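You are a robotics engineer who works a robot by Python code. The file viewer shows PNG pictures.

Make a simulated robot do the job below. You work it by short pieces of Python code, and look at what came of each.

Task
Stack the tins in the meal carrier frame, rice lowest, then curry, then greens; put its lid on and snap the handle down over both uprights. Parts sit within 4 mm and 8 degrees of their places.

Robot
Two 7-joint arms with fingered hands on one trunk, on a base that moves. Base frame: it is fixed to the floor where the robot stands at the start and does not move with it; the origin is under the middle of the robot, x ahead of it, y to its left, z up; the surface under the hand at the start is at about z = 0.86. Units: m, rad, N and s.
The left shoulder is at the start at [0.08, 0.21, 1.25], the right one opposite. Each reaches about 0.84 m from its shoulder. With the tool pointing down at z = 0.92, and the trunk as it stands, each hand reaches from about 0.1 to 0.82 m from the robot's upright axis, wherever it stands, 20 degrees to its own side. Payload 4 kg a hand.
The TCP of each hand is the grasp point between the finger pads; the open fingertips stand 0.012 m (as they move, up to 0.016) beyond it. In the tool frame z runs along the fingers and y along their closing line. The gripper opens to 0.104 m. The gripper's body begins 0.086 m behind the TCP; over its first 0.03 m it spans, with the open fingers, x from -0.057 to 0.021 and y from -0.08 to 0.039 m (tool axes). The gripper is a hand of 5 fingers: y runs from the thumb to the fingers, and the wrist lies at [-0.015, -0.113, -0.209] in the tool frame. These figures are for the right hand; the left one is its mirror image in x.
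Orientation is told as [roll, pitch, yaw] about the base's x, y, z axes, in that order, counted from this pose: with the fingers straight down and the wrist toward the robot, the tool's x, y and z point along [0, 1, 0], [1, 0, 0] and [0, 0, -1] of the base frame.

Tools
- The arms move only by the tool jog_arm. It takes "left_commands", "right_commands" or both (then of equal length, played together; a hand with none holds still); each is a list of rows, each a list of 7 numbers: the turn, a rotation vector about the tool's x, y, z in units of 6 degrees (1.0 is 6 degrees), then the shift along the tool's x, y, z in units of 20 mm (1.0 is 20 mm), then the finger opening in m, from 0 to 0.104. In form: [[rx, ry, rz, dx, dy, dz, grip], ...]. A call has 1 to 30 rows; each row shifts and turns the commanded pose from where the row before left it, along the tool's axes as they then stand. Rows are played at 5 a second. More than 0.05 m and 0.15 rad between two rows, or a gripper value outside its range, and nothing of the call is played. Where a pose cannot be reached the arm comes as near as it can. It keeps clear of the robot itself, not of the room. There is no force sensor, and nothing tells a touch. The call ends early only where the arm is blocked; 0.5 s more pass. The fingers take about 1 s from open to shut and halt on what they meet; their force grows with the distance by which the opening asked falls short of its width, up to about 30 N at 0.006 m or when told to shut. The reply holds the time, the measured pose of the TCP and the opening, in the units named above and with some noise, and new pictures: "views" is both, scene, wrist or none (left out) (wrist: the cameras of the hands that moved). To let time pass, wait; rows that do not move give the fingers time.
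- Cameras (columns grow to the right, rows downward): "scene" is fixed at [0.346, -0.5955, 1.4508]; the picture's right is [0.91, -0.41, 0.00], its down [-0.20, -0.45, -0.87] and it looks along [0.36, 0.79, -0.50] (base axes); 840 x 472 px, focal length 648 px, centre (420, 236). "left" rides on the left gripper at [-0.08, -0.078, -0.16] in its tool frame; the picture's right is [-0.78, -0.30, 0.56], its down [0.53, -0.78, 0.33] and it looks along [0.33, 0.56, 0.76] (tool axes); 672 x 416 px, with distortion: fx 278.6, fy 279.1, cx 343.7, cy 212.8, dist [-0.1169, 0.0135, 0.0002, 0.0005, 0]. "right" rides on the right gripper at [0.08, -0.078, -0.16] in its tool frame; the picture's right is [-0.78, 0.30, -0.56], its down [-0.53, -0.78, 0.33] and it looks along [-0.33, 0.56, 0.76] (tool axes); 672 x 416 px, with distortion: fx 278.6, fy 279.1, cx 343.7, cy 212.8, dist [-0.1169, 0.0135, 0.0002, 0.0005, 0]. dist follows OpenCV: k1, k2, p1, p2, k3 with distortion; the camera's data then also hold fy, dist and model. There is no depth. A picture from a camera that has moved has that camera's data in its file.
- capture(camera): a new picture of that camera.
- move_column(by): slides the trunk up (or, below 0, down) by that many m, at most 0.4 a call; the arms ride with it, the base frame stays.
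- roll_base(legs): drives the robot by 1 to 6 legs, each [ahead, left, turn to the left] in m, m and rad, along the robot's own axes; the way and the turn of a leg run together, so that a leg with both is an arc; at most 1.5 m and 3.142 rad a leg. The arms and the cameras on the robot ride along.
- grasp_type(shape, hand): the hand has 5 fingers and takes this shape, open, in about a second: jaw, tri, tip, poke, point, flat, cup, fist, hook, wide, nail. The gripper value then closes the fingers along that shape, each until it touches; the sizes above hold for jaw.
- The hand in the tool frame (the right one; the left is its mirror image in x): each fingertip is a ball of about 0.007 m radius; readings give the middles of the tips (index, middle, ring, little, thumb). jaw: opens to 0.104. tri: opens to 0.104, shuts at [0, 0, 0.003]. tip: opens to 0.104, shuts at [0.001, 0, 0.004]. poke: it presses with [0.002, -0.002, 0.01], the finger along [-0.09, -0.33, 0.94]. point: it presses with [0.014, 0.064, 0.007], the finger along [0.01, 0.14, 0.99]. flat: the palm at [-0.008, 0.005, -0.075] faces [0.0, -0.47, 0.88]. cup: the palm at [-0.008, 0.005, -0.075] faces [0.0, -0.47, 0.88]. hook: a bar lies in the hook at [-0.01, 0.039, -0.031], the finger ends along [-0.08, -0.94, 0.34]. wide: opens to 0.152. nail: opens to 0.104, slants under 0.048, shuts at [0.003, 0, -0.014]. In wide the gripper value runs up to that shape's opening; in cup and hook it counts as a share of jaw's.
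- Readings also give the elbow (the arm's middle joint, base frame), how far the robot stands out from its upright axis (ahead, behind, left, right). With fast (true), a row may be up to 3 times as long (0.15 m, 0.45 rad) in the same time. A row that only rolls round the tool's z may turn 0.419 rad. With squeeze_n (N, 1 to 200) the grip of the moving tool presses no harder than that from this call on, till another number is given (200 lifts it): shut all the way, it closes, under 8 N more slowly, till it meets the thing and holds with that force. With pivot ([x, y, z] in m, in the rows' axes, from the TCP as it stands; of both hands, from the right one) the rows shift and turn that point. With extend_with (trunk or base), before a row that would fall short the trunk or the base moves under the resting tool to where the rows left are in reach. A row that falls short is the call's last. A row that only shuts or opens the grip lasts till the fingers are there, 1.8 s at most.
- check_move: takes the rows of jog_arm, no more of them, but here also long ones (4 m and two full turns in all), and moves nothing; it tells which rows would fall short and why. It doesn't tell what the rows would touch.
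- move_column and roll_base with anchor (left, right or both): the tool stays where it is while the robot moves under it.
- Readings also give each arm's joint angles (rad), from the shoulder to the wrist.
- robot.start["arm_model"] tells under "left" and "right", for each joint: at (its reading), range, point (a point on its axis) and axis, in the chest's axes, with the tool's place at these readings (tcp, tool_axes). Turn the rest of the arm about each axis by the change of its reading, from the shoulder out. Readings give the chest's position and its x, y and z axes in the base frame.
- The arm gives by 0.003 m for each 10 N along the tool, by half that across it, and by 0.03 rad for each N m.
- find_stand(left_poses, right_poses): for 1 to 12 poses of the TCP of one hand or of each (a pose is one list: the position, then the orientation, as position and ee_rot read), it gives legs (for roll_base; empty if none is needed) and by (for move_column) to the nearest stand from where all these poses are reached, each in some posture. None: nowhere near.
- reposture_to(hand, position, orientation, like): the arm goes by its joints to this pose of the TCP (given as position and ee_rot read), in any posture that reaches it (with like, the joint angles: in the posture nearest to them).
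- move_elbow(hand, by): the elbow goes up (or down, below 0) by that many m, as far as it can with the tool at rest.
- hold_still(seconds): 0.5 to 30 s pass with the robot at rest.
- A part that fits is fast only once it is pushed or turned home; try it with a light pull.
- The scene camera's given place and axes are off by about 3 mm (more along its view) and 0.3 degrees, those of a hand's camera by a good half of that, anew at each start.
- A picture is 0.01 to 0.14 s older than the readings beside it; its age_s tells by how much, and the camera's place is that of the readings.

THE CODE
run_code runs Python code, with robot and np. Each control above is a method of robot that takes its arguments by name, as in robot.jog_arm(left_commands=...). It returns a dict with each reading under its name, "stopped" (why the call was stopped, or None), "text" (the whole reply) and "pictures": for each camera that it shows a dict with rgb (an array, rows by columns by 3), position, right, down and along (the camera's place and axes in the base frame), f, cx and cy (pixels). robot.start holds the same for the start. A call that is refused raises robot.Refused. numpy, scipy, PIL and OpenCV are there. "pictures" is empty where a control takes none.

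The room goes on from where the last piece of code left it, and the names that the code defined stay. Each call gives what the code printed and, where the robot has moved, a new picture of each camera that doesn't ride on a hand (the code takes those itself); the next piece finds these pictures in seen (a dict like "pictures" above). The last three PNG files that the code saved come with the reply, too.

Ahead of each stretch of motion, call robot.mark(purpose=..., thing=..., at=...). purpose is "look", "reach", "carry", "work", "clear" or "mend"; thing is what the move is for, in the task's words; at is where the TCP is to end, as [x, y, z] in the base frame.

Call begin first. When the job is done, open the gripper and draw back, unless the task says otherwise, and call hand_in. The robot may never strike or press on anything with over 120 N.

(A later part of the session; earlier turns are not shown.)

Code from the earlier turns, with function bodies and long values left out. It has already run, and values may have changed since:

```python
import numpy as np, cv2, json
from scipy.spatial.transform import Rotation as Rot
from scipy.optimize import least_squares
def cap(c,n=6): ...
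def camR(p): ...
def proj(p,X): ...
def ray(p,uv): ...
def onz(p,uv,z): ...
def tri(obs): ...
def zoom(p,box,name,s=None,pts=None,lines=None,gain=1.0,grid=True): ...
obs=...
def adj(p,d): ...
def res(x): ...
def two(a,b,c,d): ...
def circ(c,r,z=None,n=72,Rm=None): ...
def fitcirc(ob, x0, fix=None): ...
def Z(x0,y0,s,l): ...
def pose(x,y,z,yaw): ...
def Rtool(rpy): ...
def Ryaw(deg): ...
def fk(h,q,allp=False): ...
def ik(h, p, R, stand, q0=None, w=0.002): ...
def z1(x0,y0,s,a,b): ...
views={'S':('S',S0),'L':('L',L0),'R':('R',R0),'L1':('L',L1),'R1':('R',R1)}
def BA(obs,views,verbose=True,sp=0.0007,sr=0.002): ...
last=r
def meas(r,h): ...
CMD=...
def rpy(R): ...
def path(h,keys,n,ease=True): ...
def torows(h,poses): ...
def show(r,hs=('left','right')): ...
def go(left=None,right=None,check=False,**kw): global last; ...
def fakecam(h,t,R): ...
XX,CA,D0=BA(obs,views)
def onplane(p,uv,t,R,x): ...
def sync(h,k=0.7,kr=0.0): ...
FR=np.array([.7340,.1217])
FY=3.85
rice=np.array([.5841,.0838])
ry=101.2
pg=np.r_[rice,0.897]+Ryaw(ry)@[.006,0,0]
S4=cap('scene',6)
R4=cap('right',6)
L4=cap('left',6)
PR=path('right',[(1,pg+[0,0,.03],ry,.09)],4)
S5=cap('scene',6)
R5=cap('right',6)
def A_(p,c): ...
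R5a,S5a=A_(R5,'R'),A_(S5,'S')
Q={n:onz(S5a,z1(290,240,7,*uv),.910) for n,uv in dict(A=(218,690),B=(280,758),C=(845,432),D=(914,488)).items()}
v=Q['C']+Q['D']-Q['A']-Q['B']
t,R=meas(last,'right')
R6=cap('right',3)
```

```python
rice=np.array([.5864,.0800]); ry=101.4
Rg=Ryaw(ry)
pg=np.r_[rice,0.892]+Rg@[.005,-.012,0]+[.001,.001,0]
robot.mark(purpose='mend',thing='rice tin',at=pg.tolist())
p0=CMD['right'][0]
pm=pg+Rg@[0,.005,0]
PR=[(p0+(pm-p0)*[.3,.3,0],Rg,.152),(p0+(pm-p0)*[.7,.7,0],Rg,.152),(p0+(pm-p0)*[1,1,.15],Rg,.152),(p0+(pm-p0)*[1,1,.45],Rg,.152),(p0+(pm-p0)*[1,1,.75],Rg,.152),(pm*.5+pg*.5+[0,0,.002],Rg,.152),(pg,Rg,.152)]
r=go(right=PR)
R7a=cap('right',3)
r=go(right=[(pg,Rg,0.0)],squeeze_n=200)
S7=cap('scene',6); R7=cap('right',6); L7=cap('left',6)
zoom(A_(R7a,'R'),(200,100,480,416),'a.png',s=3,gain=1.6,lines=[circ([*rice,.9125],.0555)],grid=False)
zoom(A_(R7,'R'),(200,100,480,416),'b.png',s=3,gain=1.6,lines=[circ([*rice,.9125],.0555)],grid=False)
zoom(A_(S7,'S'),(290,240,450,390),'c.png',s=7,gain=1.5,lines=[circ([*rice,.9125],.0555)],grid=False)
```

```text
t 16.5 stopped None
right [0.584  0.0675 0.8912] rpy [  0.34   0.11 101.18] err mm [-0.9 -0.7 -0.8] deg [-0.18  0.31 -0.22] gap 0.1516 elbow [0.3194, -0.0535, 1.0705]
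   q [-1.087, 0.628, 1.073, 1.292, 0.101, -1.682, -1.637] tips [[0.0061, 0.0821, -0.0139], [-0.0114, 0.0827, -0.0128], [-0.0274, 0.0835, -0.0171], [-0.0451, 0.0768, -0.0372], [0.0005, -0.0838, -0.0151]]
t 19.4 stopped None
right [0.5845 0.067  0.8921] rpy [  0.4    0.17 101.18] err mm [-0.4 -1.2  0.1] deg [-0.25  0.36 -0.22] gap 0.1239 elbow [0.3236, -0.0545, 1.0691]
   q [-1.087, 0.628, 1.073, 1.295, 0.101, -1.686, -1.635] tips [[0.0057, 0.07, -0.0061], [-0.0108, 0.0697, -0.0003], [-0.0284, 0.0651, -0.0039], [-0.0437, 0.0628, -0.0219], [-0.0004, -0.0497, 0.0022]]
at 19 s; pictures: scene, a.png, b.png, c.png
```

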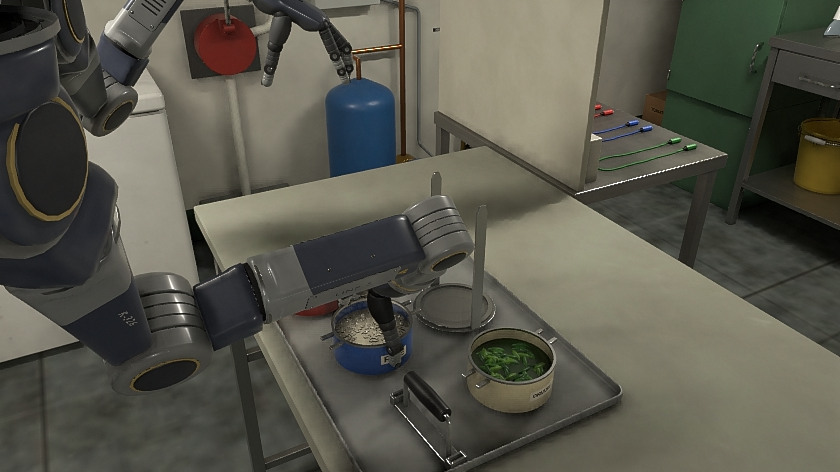

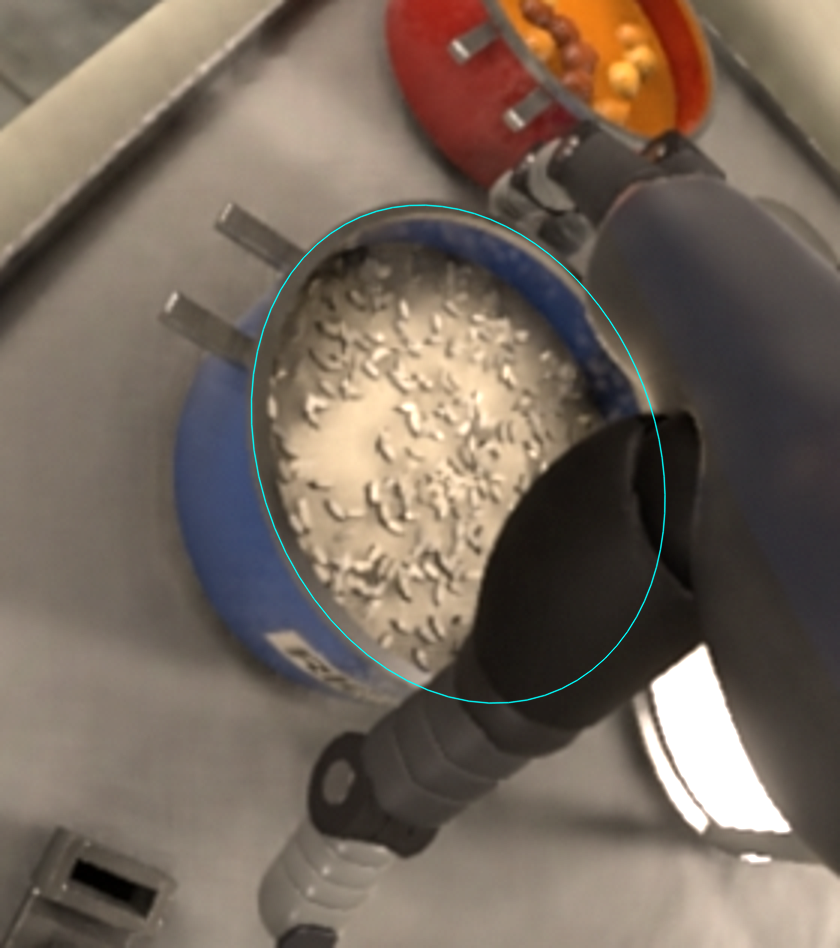

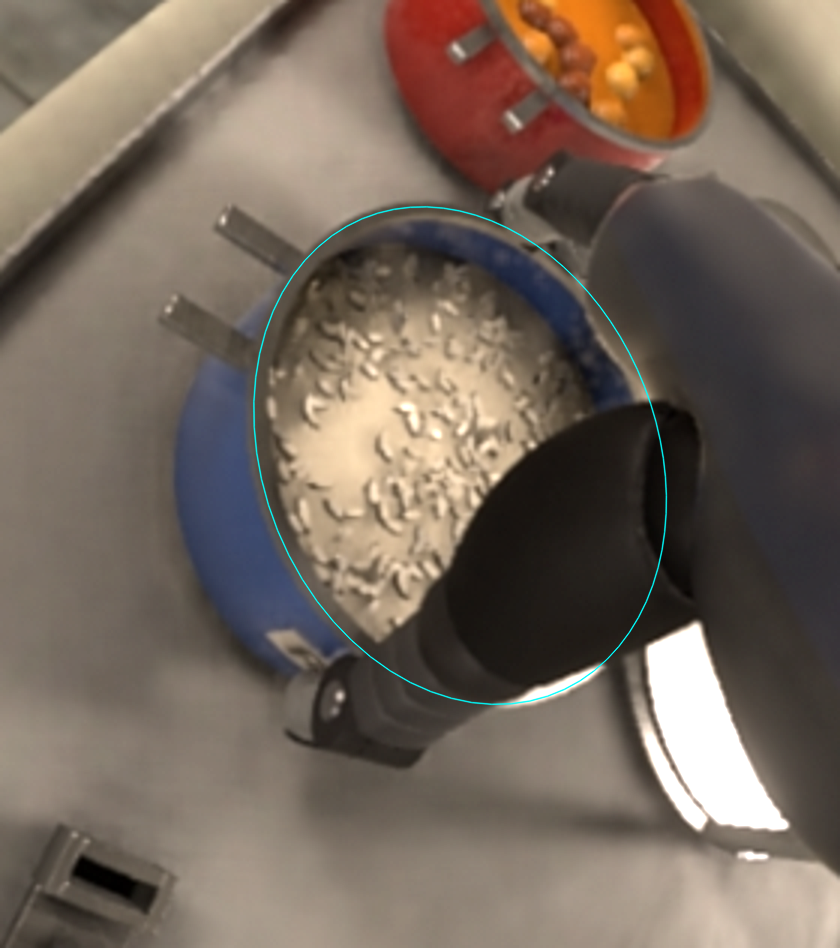

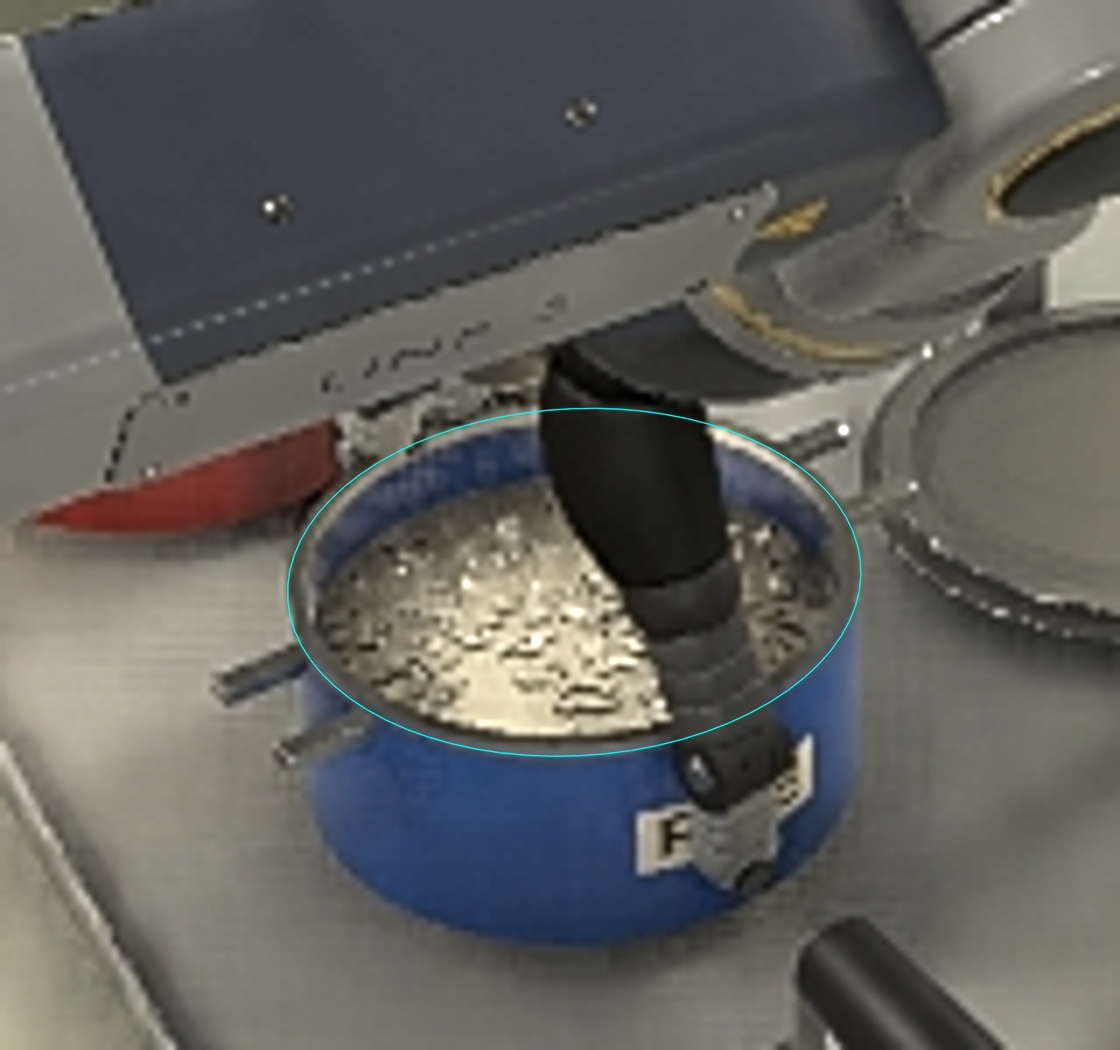

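```python
robot.mark(purpose='carry',thing='rice tin',at=[0.722,0.126,0.895])
PR=path('right',[(1,pg+[0,0,.03],ry,0)],5)
r=go(right=PR)
S8=cap('scene',6); R8=cap('right',6); L8=cap('left',6)
zoom(A_(R8,'R'),(200,100,480,416),'b.png',s=3,gain=1.6,lines=[circ([*rice,.9425],.0555)],grid=False)
zoom(A_(S8,'S'),(290,240,450,390),'c.png',s=7,gain=1.5,lines=[circ([*rice,.9425],.0555)],grid=False)
```

```text
t 20.8 stopped None
right [0.5837 0.0682 0.9203] rpy [  0.4    0.23 101.24] err mm [-1.2 -0.  -1.7] deg [-0.3   0.35 -0.16] gap 0.123 elbow [0.3273, -0.0457, 1.0749]
   q [-1.098, 0.665, 1.07, 1.36, 0.072, -1.761, -1.609] tips [[0.0069, 0.0708, -0.0057], [-0.0108, 0.0697, -0.0003], [-0.0284, 0.0651, -0.0039], [-0.0436, 0.0595, -0.0213], [-0.0002, -0.0494, 0.0023]]
at 21 s; pictures: scene, b.png, c.png
```

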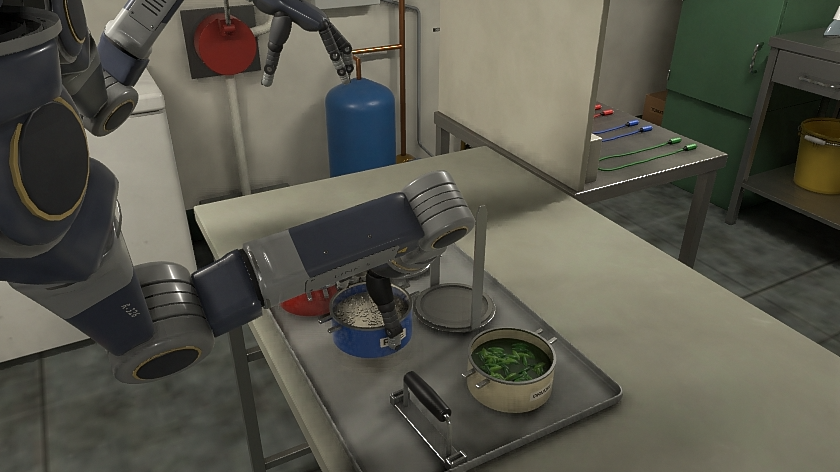

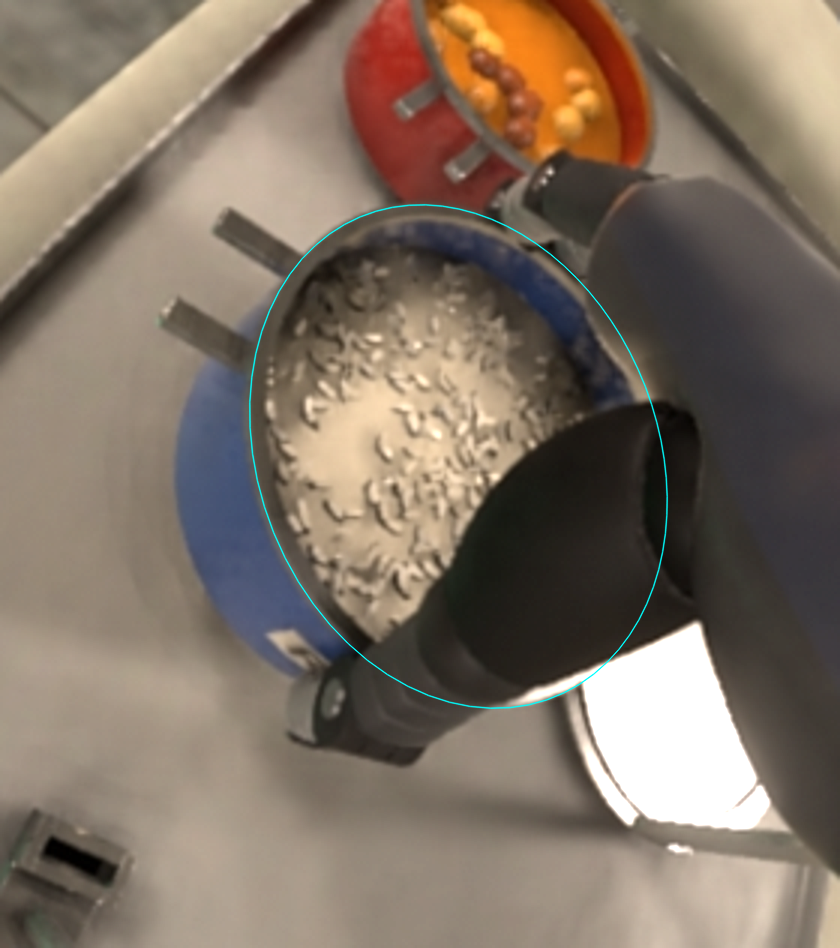

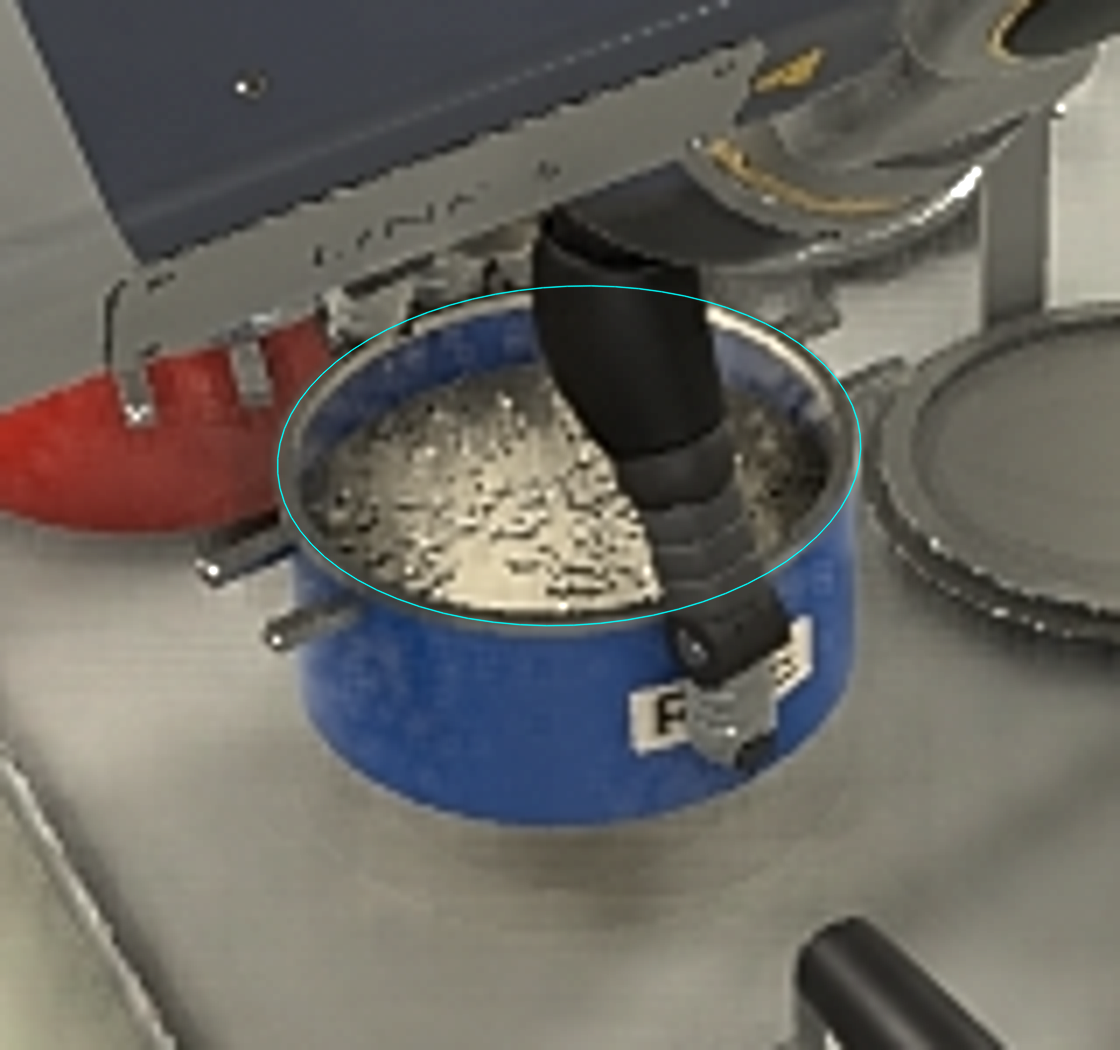

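```python
off=np.array([-.005,.0122,-.0205])   # rim centre in the tool frame
def tcp_for(c,R,off): return np.array(c)-R@off
hov=tcp_for([*FR,1.129],Ryaw(FY),off); print(hov)
PR=path('right',[(.3,[.59,.075,1.02],78,0),(.58,[.622,.10,1.108],38,0),(.8,[.685,.119,1.116],12,0),(1,hov,FY-.2,0)],25)
t=robot.check_move(right_commands=torows('right',PR))['text']; print(t)
if t.startswith('every row'):
    robot.mark(purpose='carry',thing='rice tin',at=hov.tolist())
    r=go(right=PR)
    S9=cap('scene',8); R9=cap('right',8); L9=cap('left',8)
    zoom(R9,(150,100,480,416),'a.png',s=4,gain=1.6)
    zoom(L9,(380,0,620,200),'b.png',s=6,gain=1.4)
    zoom(S9,(380,90,550,260),'c.png',s=7,gain=1.4)
```

```text
[0.7215 0.1259 1.1085]
every row is in reach
right fingertips at the last pose, as now bent (base frame): [[0.791, 0.138, 1.113], [0.791, 0.12, 1.108], [0.788, 0.102, 1.111], [0.784, 0.087, 1.128], [0.671, 0.123, 1.104]]
t 26.3 stopped None
right [0.721  0.1266 1.108 ] rpy [-0.06  0.11  4.07] err mm [-0.5  0.7 -0.5] deg [-0.06  0.11  0.42] gap 0.1219 elbow [0.3427, 0.0456, 1.1837]
   q [-1.19, 1.138, 0.871, 1.227, -0.991, -1.358, 0.194] tips [[0.0053, 0.0695, -0.0045], [-0.011, 0.0675, -0.0011], [-0.0282, 0.0636, -0.0034], [-0.0426, 0.0618, -0.0216], [-0.0001, -0.0509, 0.003]]
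at 26 s; pictures: scene, a.png, b.png, c.png
```

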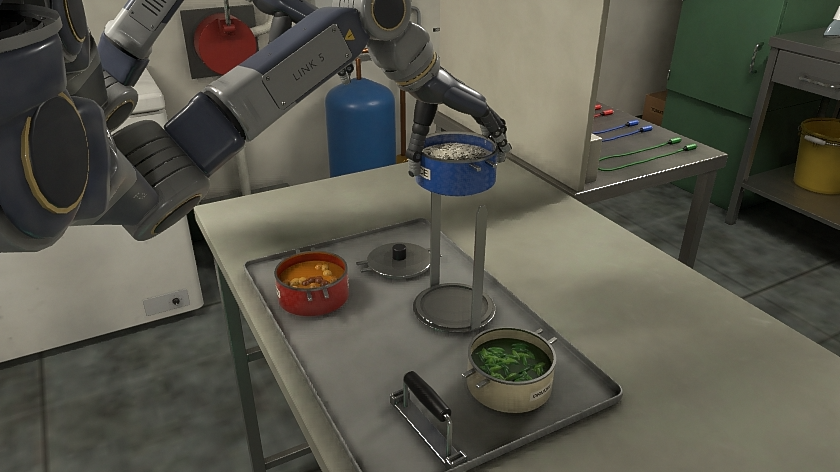

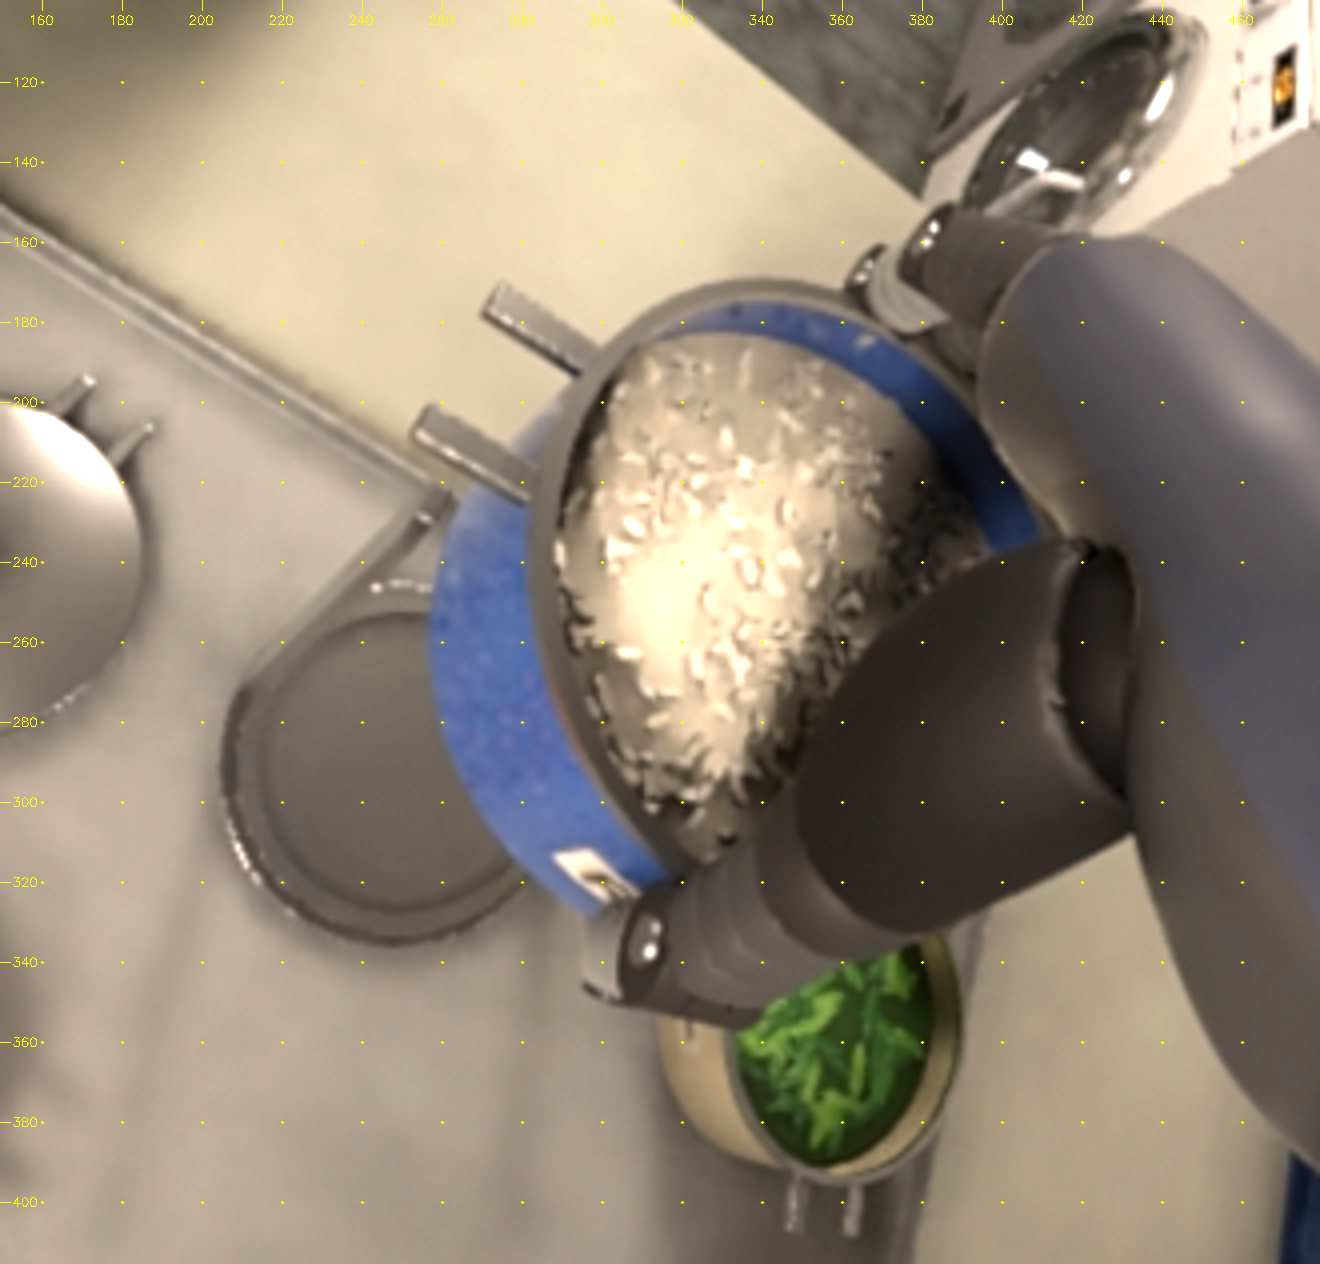

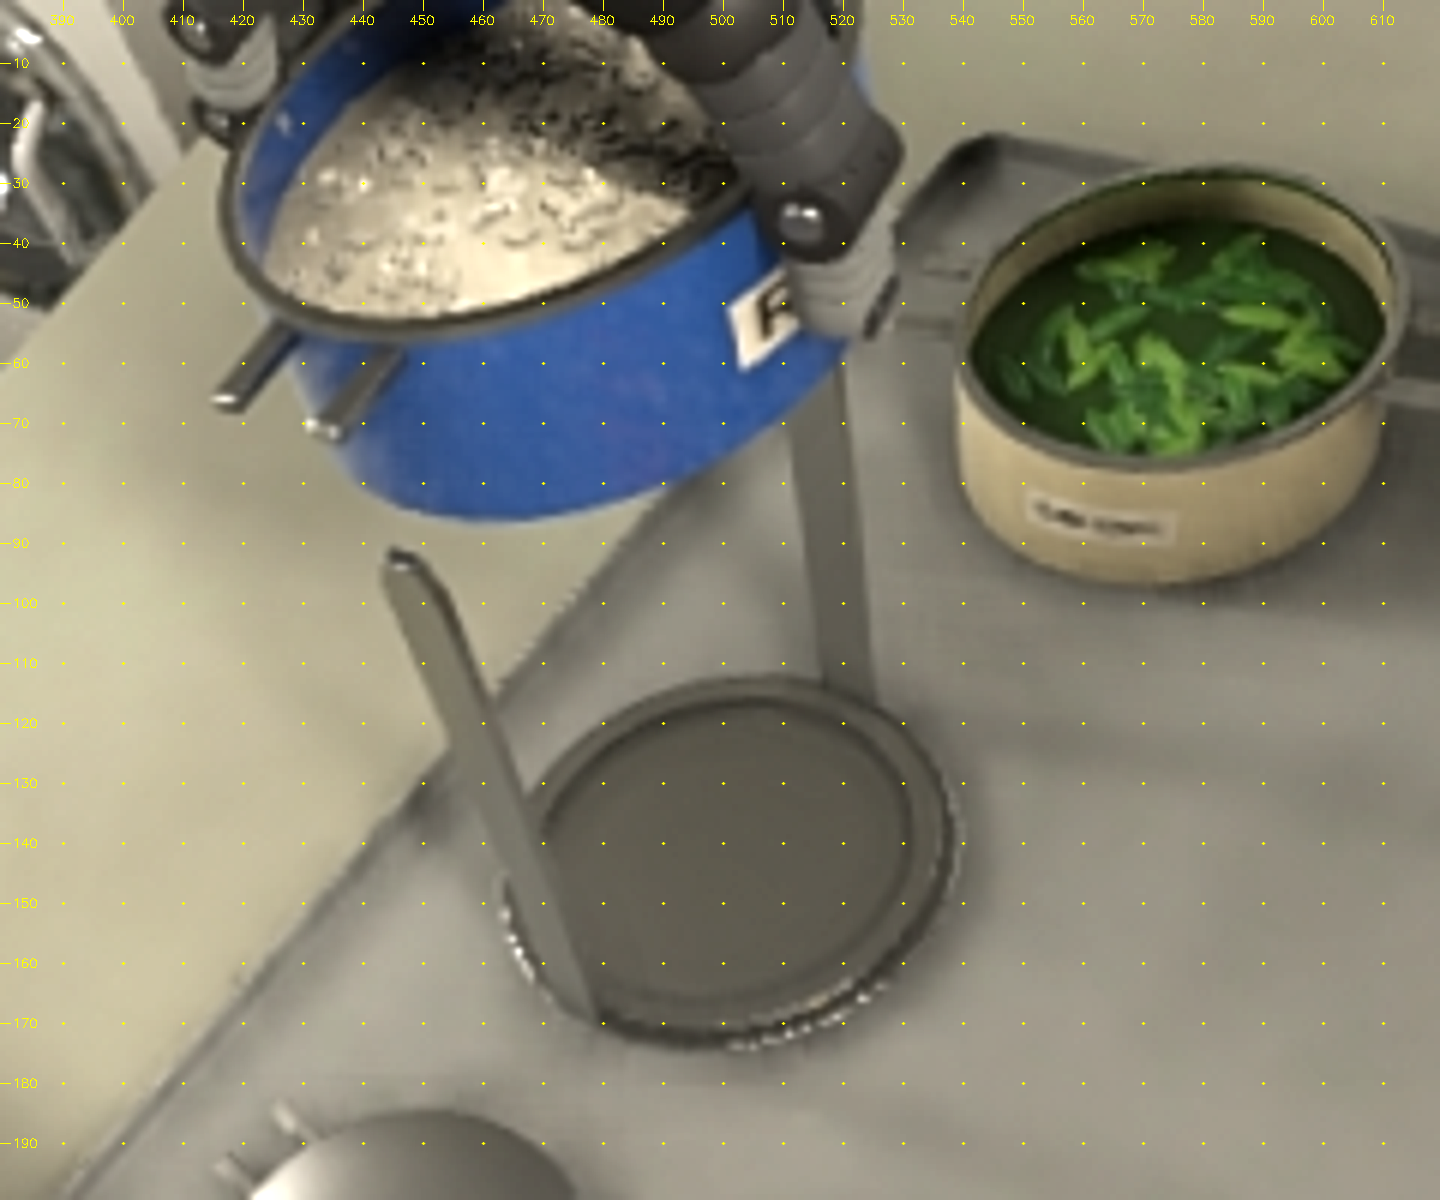

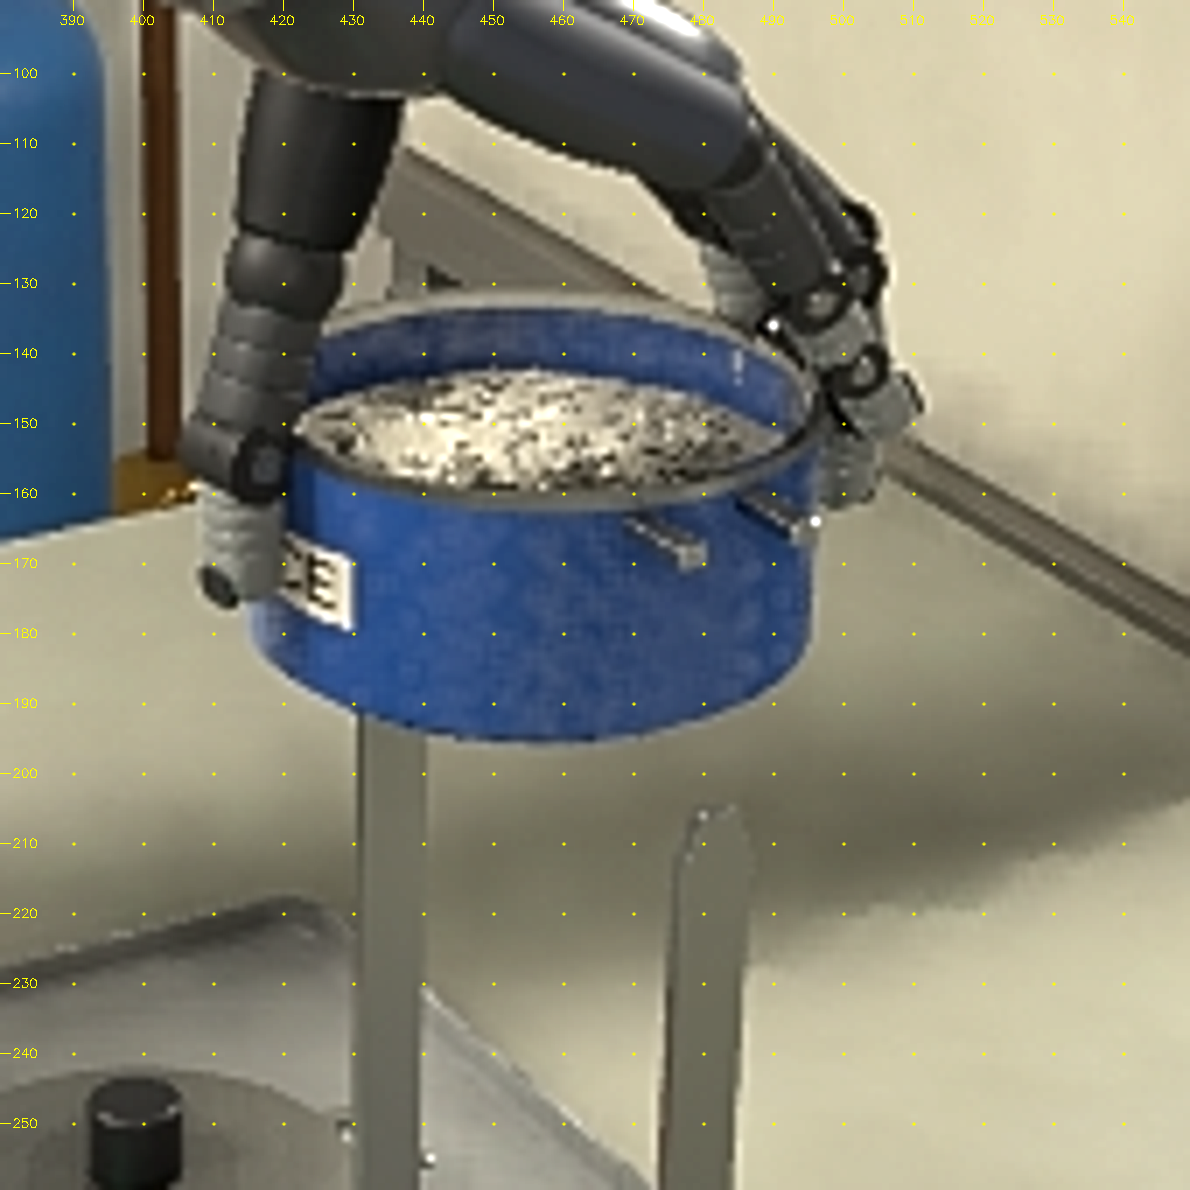

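```python
views['R9']=('R',R9)
for n,uv in {'upL':z1(150,100,4,432,506),'lP':z1(150,100,4,92,378),'lQ':z1(150,100,4,153,425),'gI':z1(150,100,4,793,1230),'gJ':z1(150,100,4,852,1233)}.items(): obs[n]['R9']=uv
XX,CA,D0=BA(obs,views,verbose=False); print(D0, XX['upL'],XX['upR'],[np.round(proj(CA['R9'],XX[n])[0]-obs[n]['R9'],1) for n in obs if 'R9' in obs[n]])
def curve_res(p,C3,uvs):
    Cc=proj(p,C3); r=[]
    for uv in uvs:
        d=np.linalg.norm(Cc[:-1]-uv,axis=1); i=d.argmin(); t=Cc[i+1]-Cc[i-1 if i>0 else -2]; t=t/np.linalg.norm(t)
        e=np.array(uv)-Cc[i]; r.append(e[0]*t[1]-e[1]*t[0])
    return r
TIN=dict(r=.0555,rb=.0552,h=.0485,pl=.0724,pw=.012,pz=-.0028)
def tinR(x): return Rot.from_rotvec([x[3],x[4],0]).as_matrix()@Rot.from_euler('z',x[5]).as_matrix()
def tin_lines(x,T=TIN):
    R=tinR(x); c=x[:3]
    L=[circ(c,T['r'],Rm=R),circ(c+R@[0,0,-T['h']],T['rb'],Rm=R)]
    for sx in (-1,1):
        for sy in (-1,1): L.append(np.array([c+R@[sx*T['pw'],sy*.054,T['pz']],c+R@[sx*T['pw'],sy*T['pl'],T['pz']]]))
    return L
def fit_tin(data,x0,T=TIN,tilt=0.1):
    # x: rim centre, tilt about x, y, yaw (0: forks along base y). data: (cam, rim pts, bottom pts, {(sx,sy):uv})
    def f(x):
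        R=tinR(x); c=x[:3]; r=[]
        for p,rim,bot,pr in data:
            if rim: r+=curve_res(p,circ(c,T['r'],n=360,Rm=R),rim)
            if bot: r+=curve_res(p,circ(c+R@[0,0,-T['h']],T['rb'],n=360,Rm=R),bot)
            for (sx,sy),uv in pr.items(): r+=list(1.5*(proj(p,c+R@[sx*T['pw'],sy*T['pl'],T['pz']])[0]-uv))
        return np.r_[r,x[3]/tilt*.5,x[4]/tilt*.5]
    s=least_squares(f,x0,x_scale=[.001]*3+[.02]*3,jac='3-point',diff_step=None,loss='soft_l1')
    print('centre',s.x[:3],'tilt/yaw deg',np.degrees(s.x[3:]).round(2),'rms',np.sqrt(np.mean(s.fun**2)).round(2),'max',np.abs(s.fun).max().round(1))
    return s.x
dR=(CA['R9'],Z(150,100,4,[(528,520),(545,445),(650,318),(760,277),(850,292),(560,710),(620,820),(535,620)]),Z(150,100,4,[(428,640),(440,555),(470,490),(445,750),(490,835),(550,893)]),{(1,1):z1(150,100,4,492,298),(-1,1):z1(150,100,4,420,420)})
dL=(CA['L3'],Z(380,0,6,[(220,205),(240,130),(270,315),(400,343),(550,315),(680,262),(300,50)]),Z(380,0,6,[(500,521),(400,508),(620,507),(720,463),(800,405)]),{(1,1):z1(380,0,6,225,403),(-1,1):z1(380,0,6,323,431)})
dS=(CA['S'],Z(380,90,7,[(540,290),(400,303),(700,310),(815,395),(550,513),(400,500),(700,495),(310,465)]),Z(380,90,7,[(540,743),(400,726),(700,722),(300,685),(780,680)]),{(-1,-1):z1(380,90,7,692,556),(1,-1):z1(380,90,7,808,531)})
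x0=np.array([*FR,1.128,0,0,np.radians(3.8)])
x=fit_tin([dR,dL,dS],x0); fit_tin([dR],x0); fit_tin([dS,dL],x0)
print('frame',(XX['upL']+XX['upR'])/2)
ups=[np.array([XX[n],XX[n]+[0,0,.07]]) for n in ('upL','upR')]
def withcam(p,c): q=dict(c); q['rgb']=p['rgb']; return q
zoom(withcam(R9,CA['R9']),(220,140,440,360),'a.png',s=5,gain=1.5,lines=tin_lines(x)+ups,grid=False)
zoom(withcam(S9,CA['S']),(400,110,530,230),'c.png',s=8,gain=1.4,lines=tin_lines(x)+ups,grid=False)
```

```text
{'S': array([ 0.0024, -0.0002,  0.005 ,  0.0025,  0.0043, -0.0034]), 'L': array([ 0.0012, -0.0021, -0.0009, -0.0008,  0.0009,  0.0003]), 'R': array([ 0.001 ,  0.0011,  0.0006, -0.0028,  0.0017,  0.0005])} [0.7295 0.1816 1.0666] [0.7377 0.0609 1.067 ] [array([ 0.2, -0.4]), array([0.1, 0.1]), array([-0.2,  0. ]), array([0.1, 0.3]), array([-0.5,  0.1])]
centre [0.7309 0.124  1.1275] tilt/yaw deg [-0.59 -0.45  4.79] rms 0.95 max 2.3
centre [0.7305 0.1242 1.1295] tilt/yaw deg [-0.7  -0.11  5.35] rms 0.6 max 1.4
centre [0.7301 0.1248 1.1276] tilt/yaw deg [-0.09 -0.4   5.2 ] rms 0.89 max 1.7
frame [0.7336 0.1212 1.0668]
at 26 s; pictures: a.png, c.png
```

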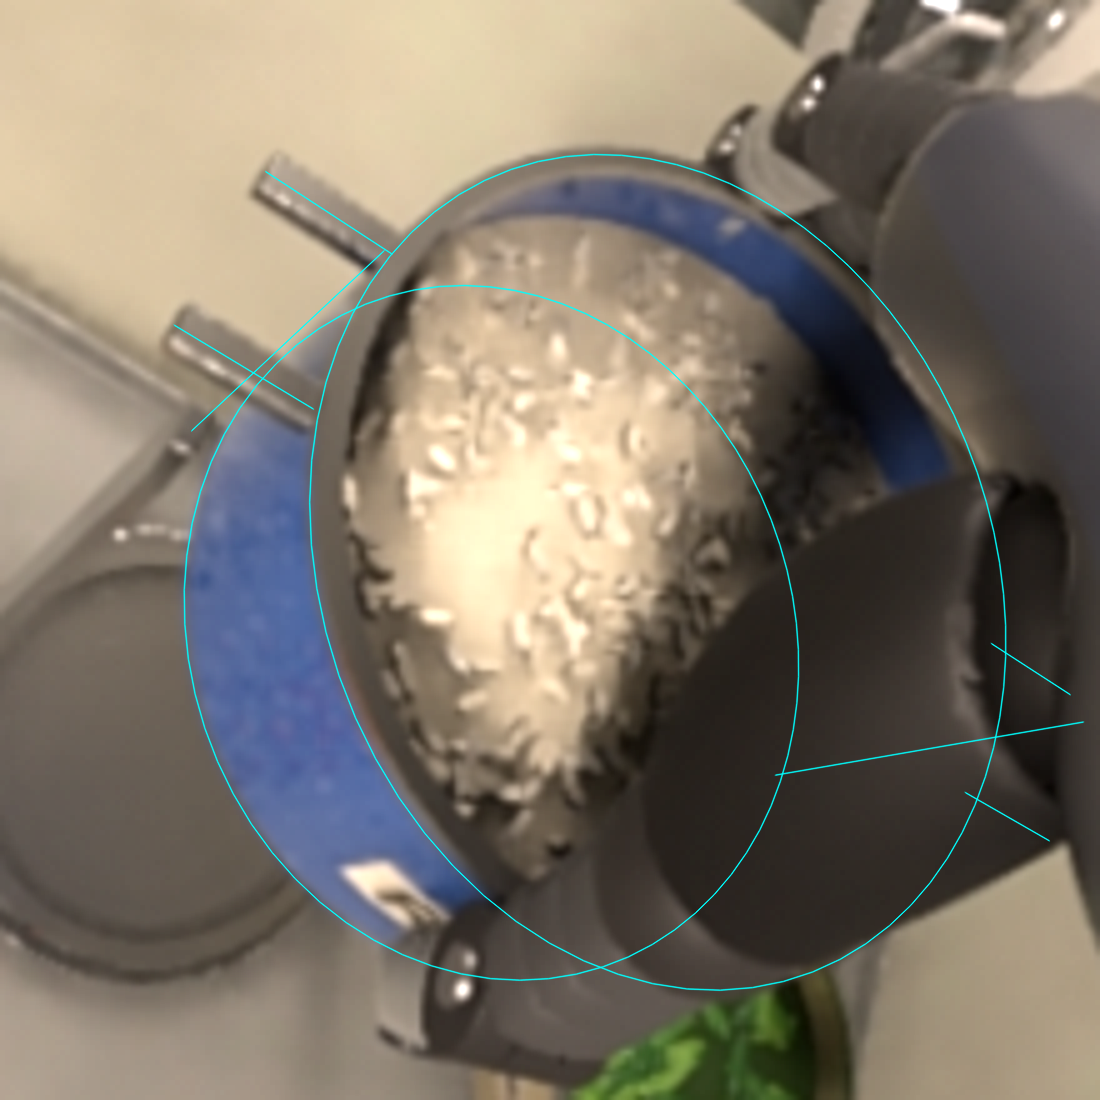

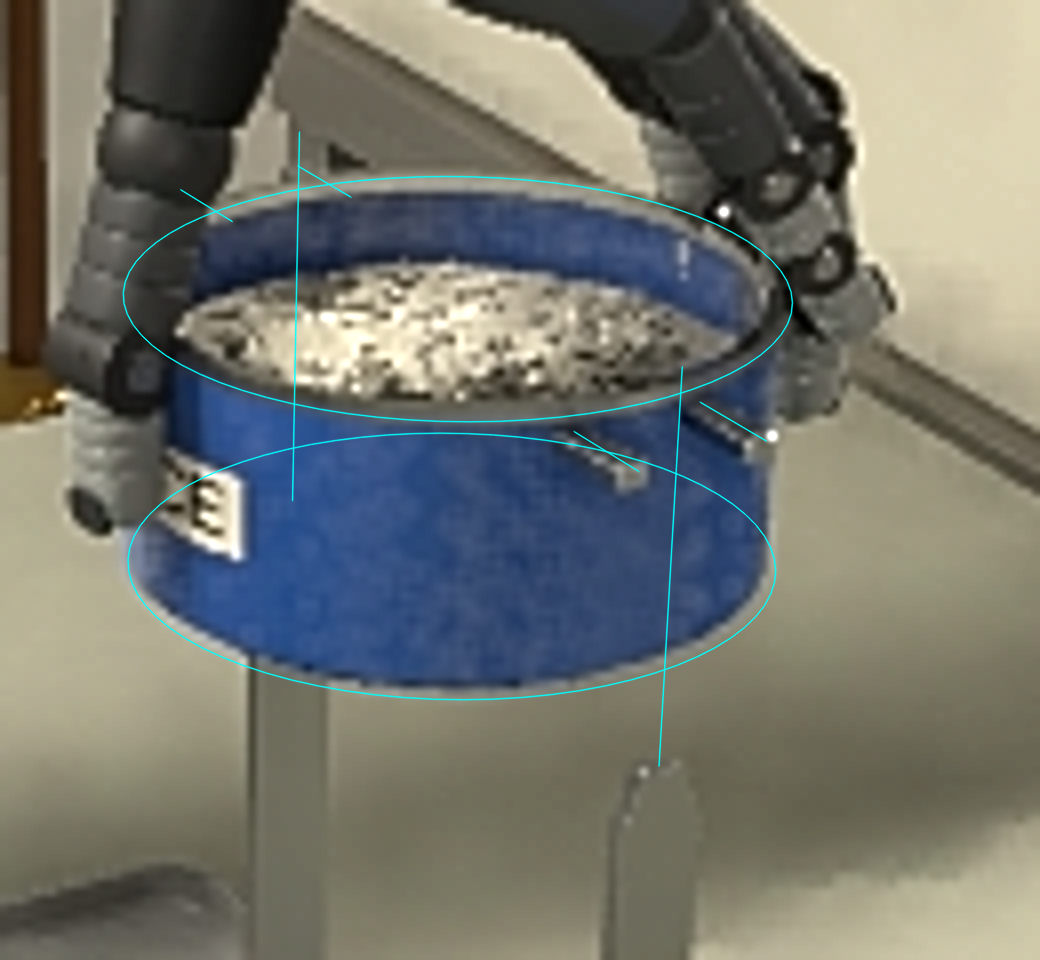

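```python
def fit_dims(datas,xs):
    keys=['r','rb','h','pl','pw','pz']
    def f(v):
        T=dict(zip(keys,v[:6])); r=[]
        for k,data in enumerate(datas):
            x=v[6+6*k:12+6*k]; R=tinR(x); c=x[:3]
            for p,rim,bot,pr in data:
                if rim: r+=curve_res(p,circ(c,T['r'],n=360,Rm=R),rim)
                if bot: r+=curve_res(p,circ(c+R@[0,0,-T['h']],T['rb'],n=360,Rm=R),bot)
                for (sx,sy),uv in pr.items(): r+=list(1.5*(proj(p,c+R@[sx*T['pw'],sy*T['pl'],T['pz']])[0]-uv))
        return np.array(r)
    s=least_squares(f,np.r_[[TIN[k] for k in keys],np.concatenate(xs)],x_scale=.001,jac='3-point',loss='soft_l1')
    print(s.x[:6],s.x[6:9],np.degrees(s.x[9:12]),np.sqrt(np.mean(s.fun**2))); return dict(zip(keys,s.x[:6])),s.x[6:12]
T2,x2=fit_dims([[dR,dL,dS]],[x]); TIN.update(T2)
FR=((XX['upL']+XX['upR'])/2)[:2]
def moved(h,x,c_new,yaw_new,k=1.0,level=1.0):
    """commanded pose that takes a held part from pose x to centre c_new, yaw_new, level"""
    p,R=CMD[h]
    dRm=Rot.from_euler('z',np.radians(yaw_new)-x[5]).as_matrix()@Rot.from_rotvec([-level*x[3],-level*x[4],0]).as_matrix()
    return np.array(c_new)+dRm@(p-x[:3]), dRm@R
p1,R1_=moved('right',x2,[*FR,1.075],FY,level=.6); print(p1,np.degrees(rpy(R1_)),CMD['right'][0])
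p0=CMD['right'][0]
PR=path('right',[(.35,[p1[0],p1[1],p0[2]-.008],R1_,0),(1,p1,R1_,0)],8)
robot.mark(purpose='carry',thing='rice tin',at=[p1[0],p1[1],0.897])
r=go(right=PR)
S10=cap('scene',8); R10=cap('right',8); L10=cap('left',8)
zoom(R10,(230,140,400,290),'a.png',s=7,gain=1.6)
zoom(L10,(410,0,560,150),'b.png',s=7,gain=1.4)
zoom(S10,(400,140,520,250),'c.png',s=9,gain=1.4)
```

```text
[ 0.0552  0.0554  0.0464  0.0717  0.0119 -0.0037] [0.7311 0.1244 1.1272] [-0.4257 -0.5058  4.6033] 0.7638434990683939
[0.7239 0.1229 1.0563] [0.2742 0.2866 2.8974] [0.7215 0.1259 1.1085]
t 28.5 stopped None
right [0.7242 0.1242 1.0554] rpy [0.   0.4  2.98] err mm [ 0.3  1.3 -0.9] deg [-0.28  0.1   0.08] gap 0.1205 elbow [0.3359, 0.0333, 1.1587]
   q [-1.197, 1.051, 0.923, 1.203, -0.962, -1.26, 0.244] tips [[0.0061, 0.0684, -0.0053], [-0.0113, 0.0669, 0.0001], [-0.0282, 0.0636, -0.0034], [-0.0426, 0.0618, -0.0216], [-0.0003, -0.0531, 0.0024]]
at 28 s; pictures: scene, a.png, b.png, c.png
```

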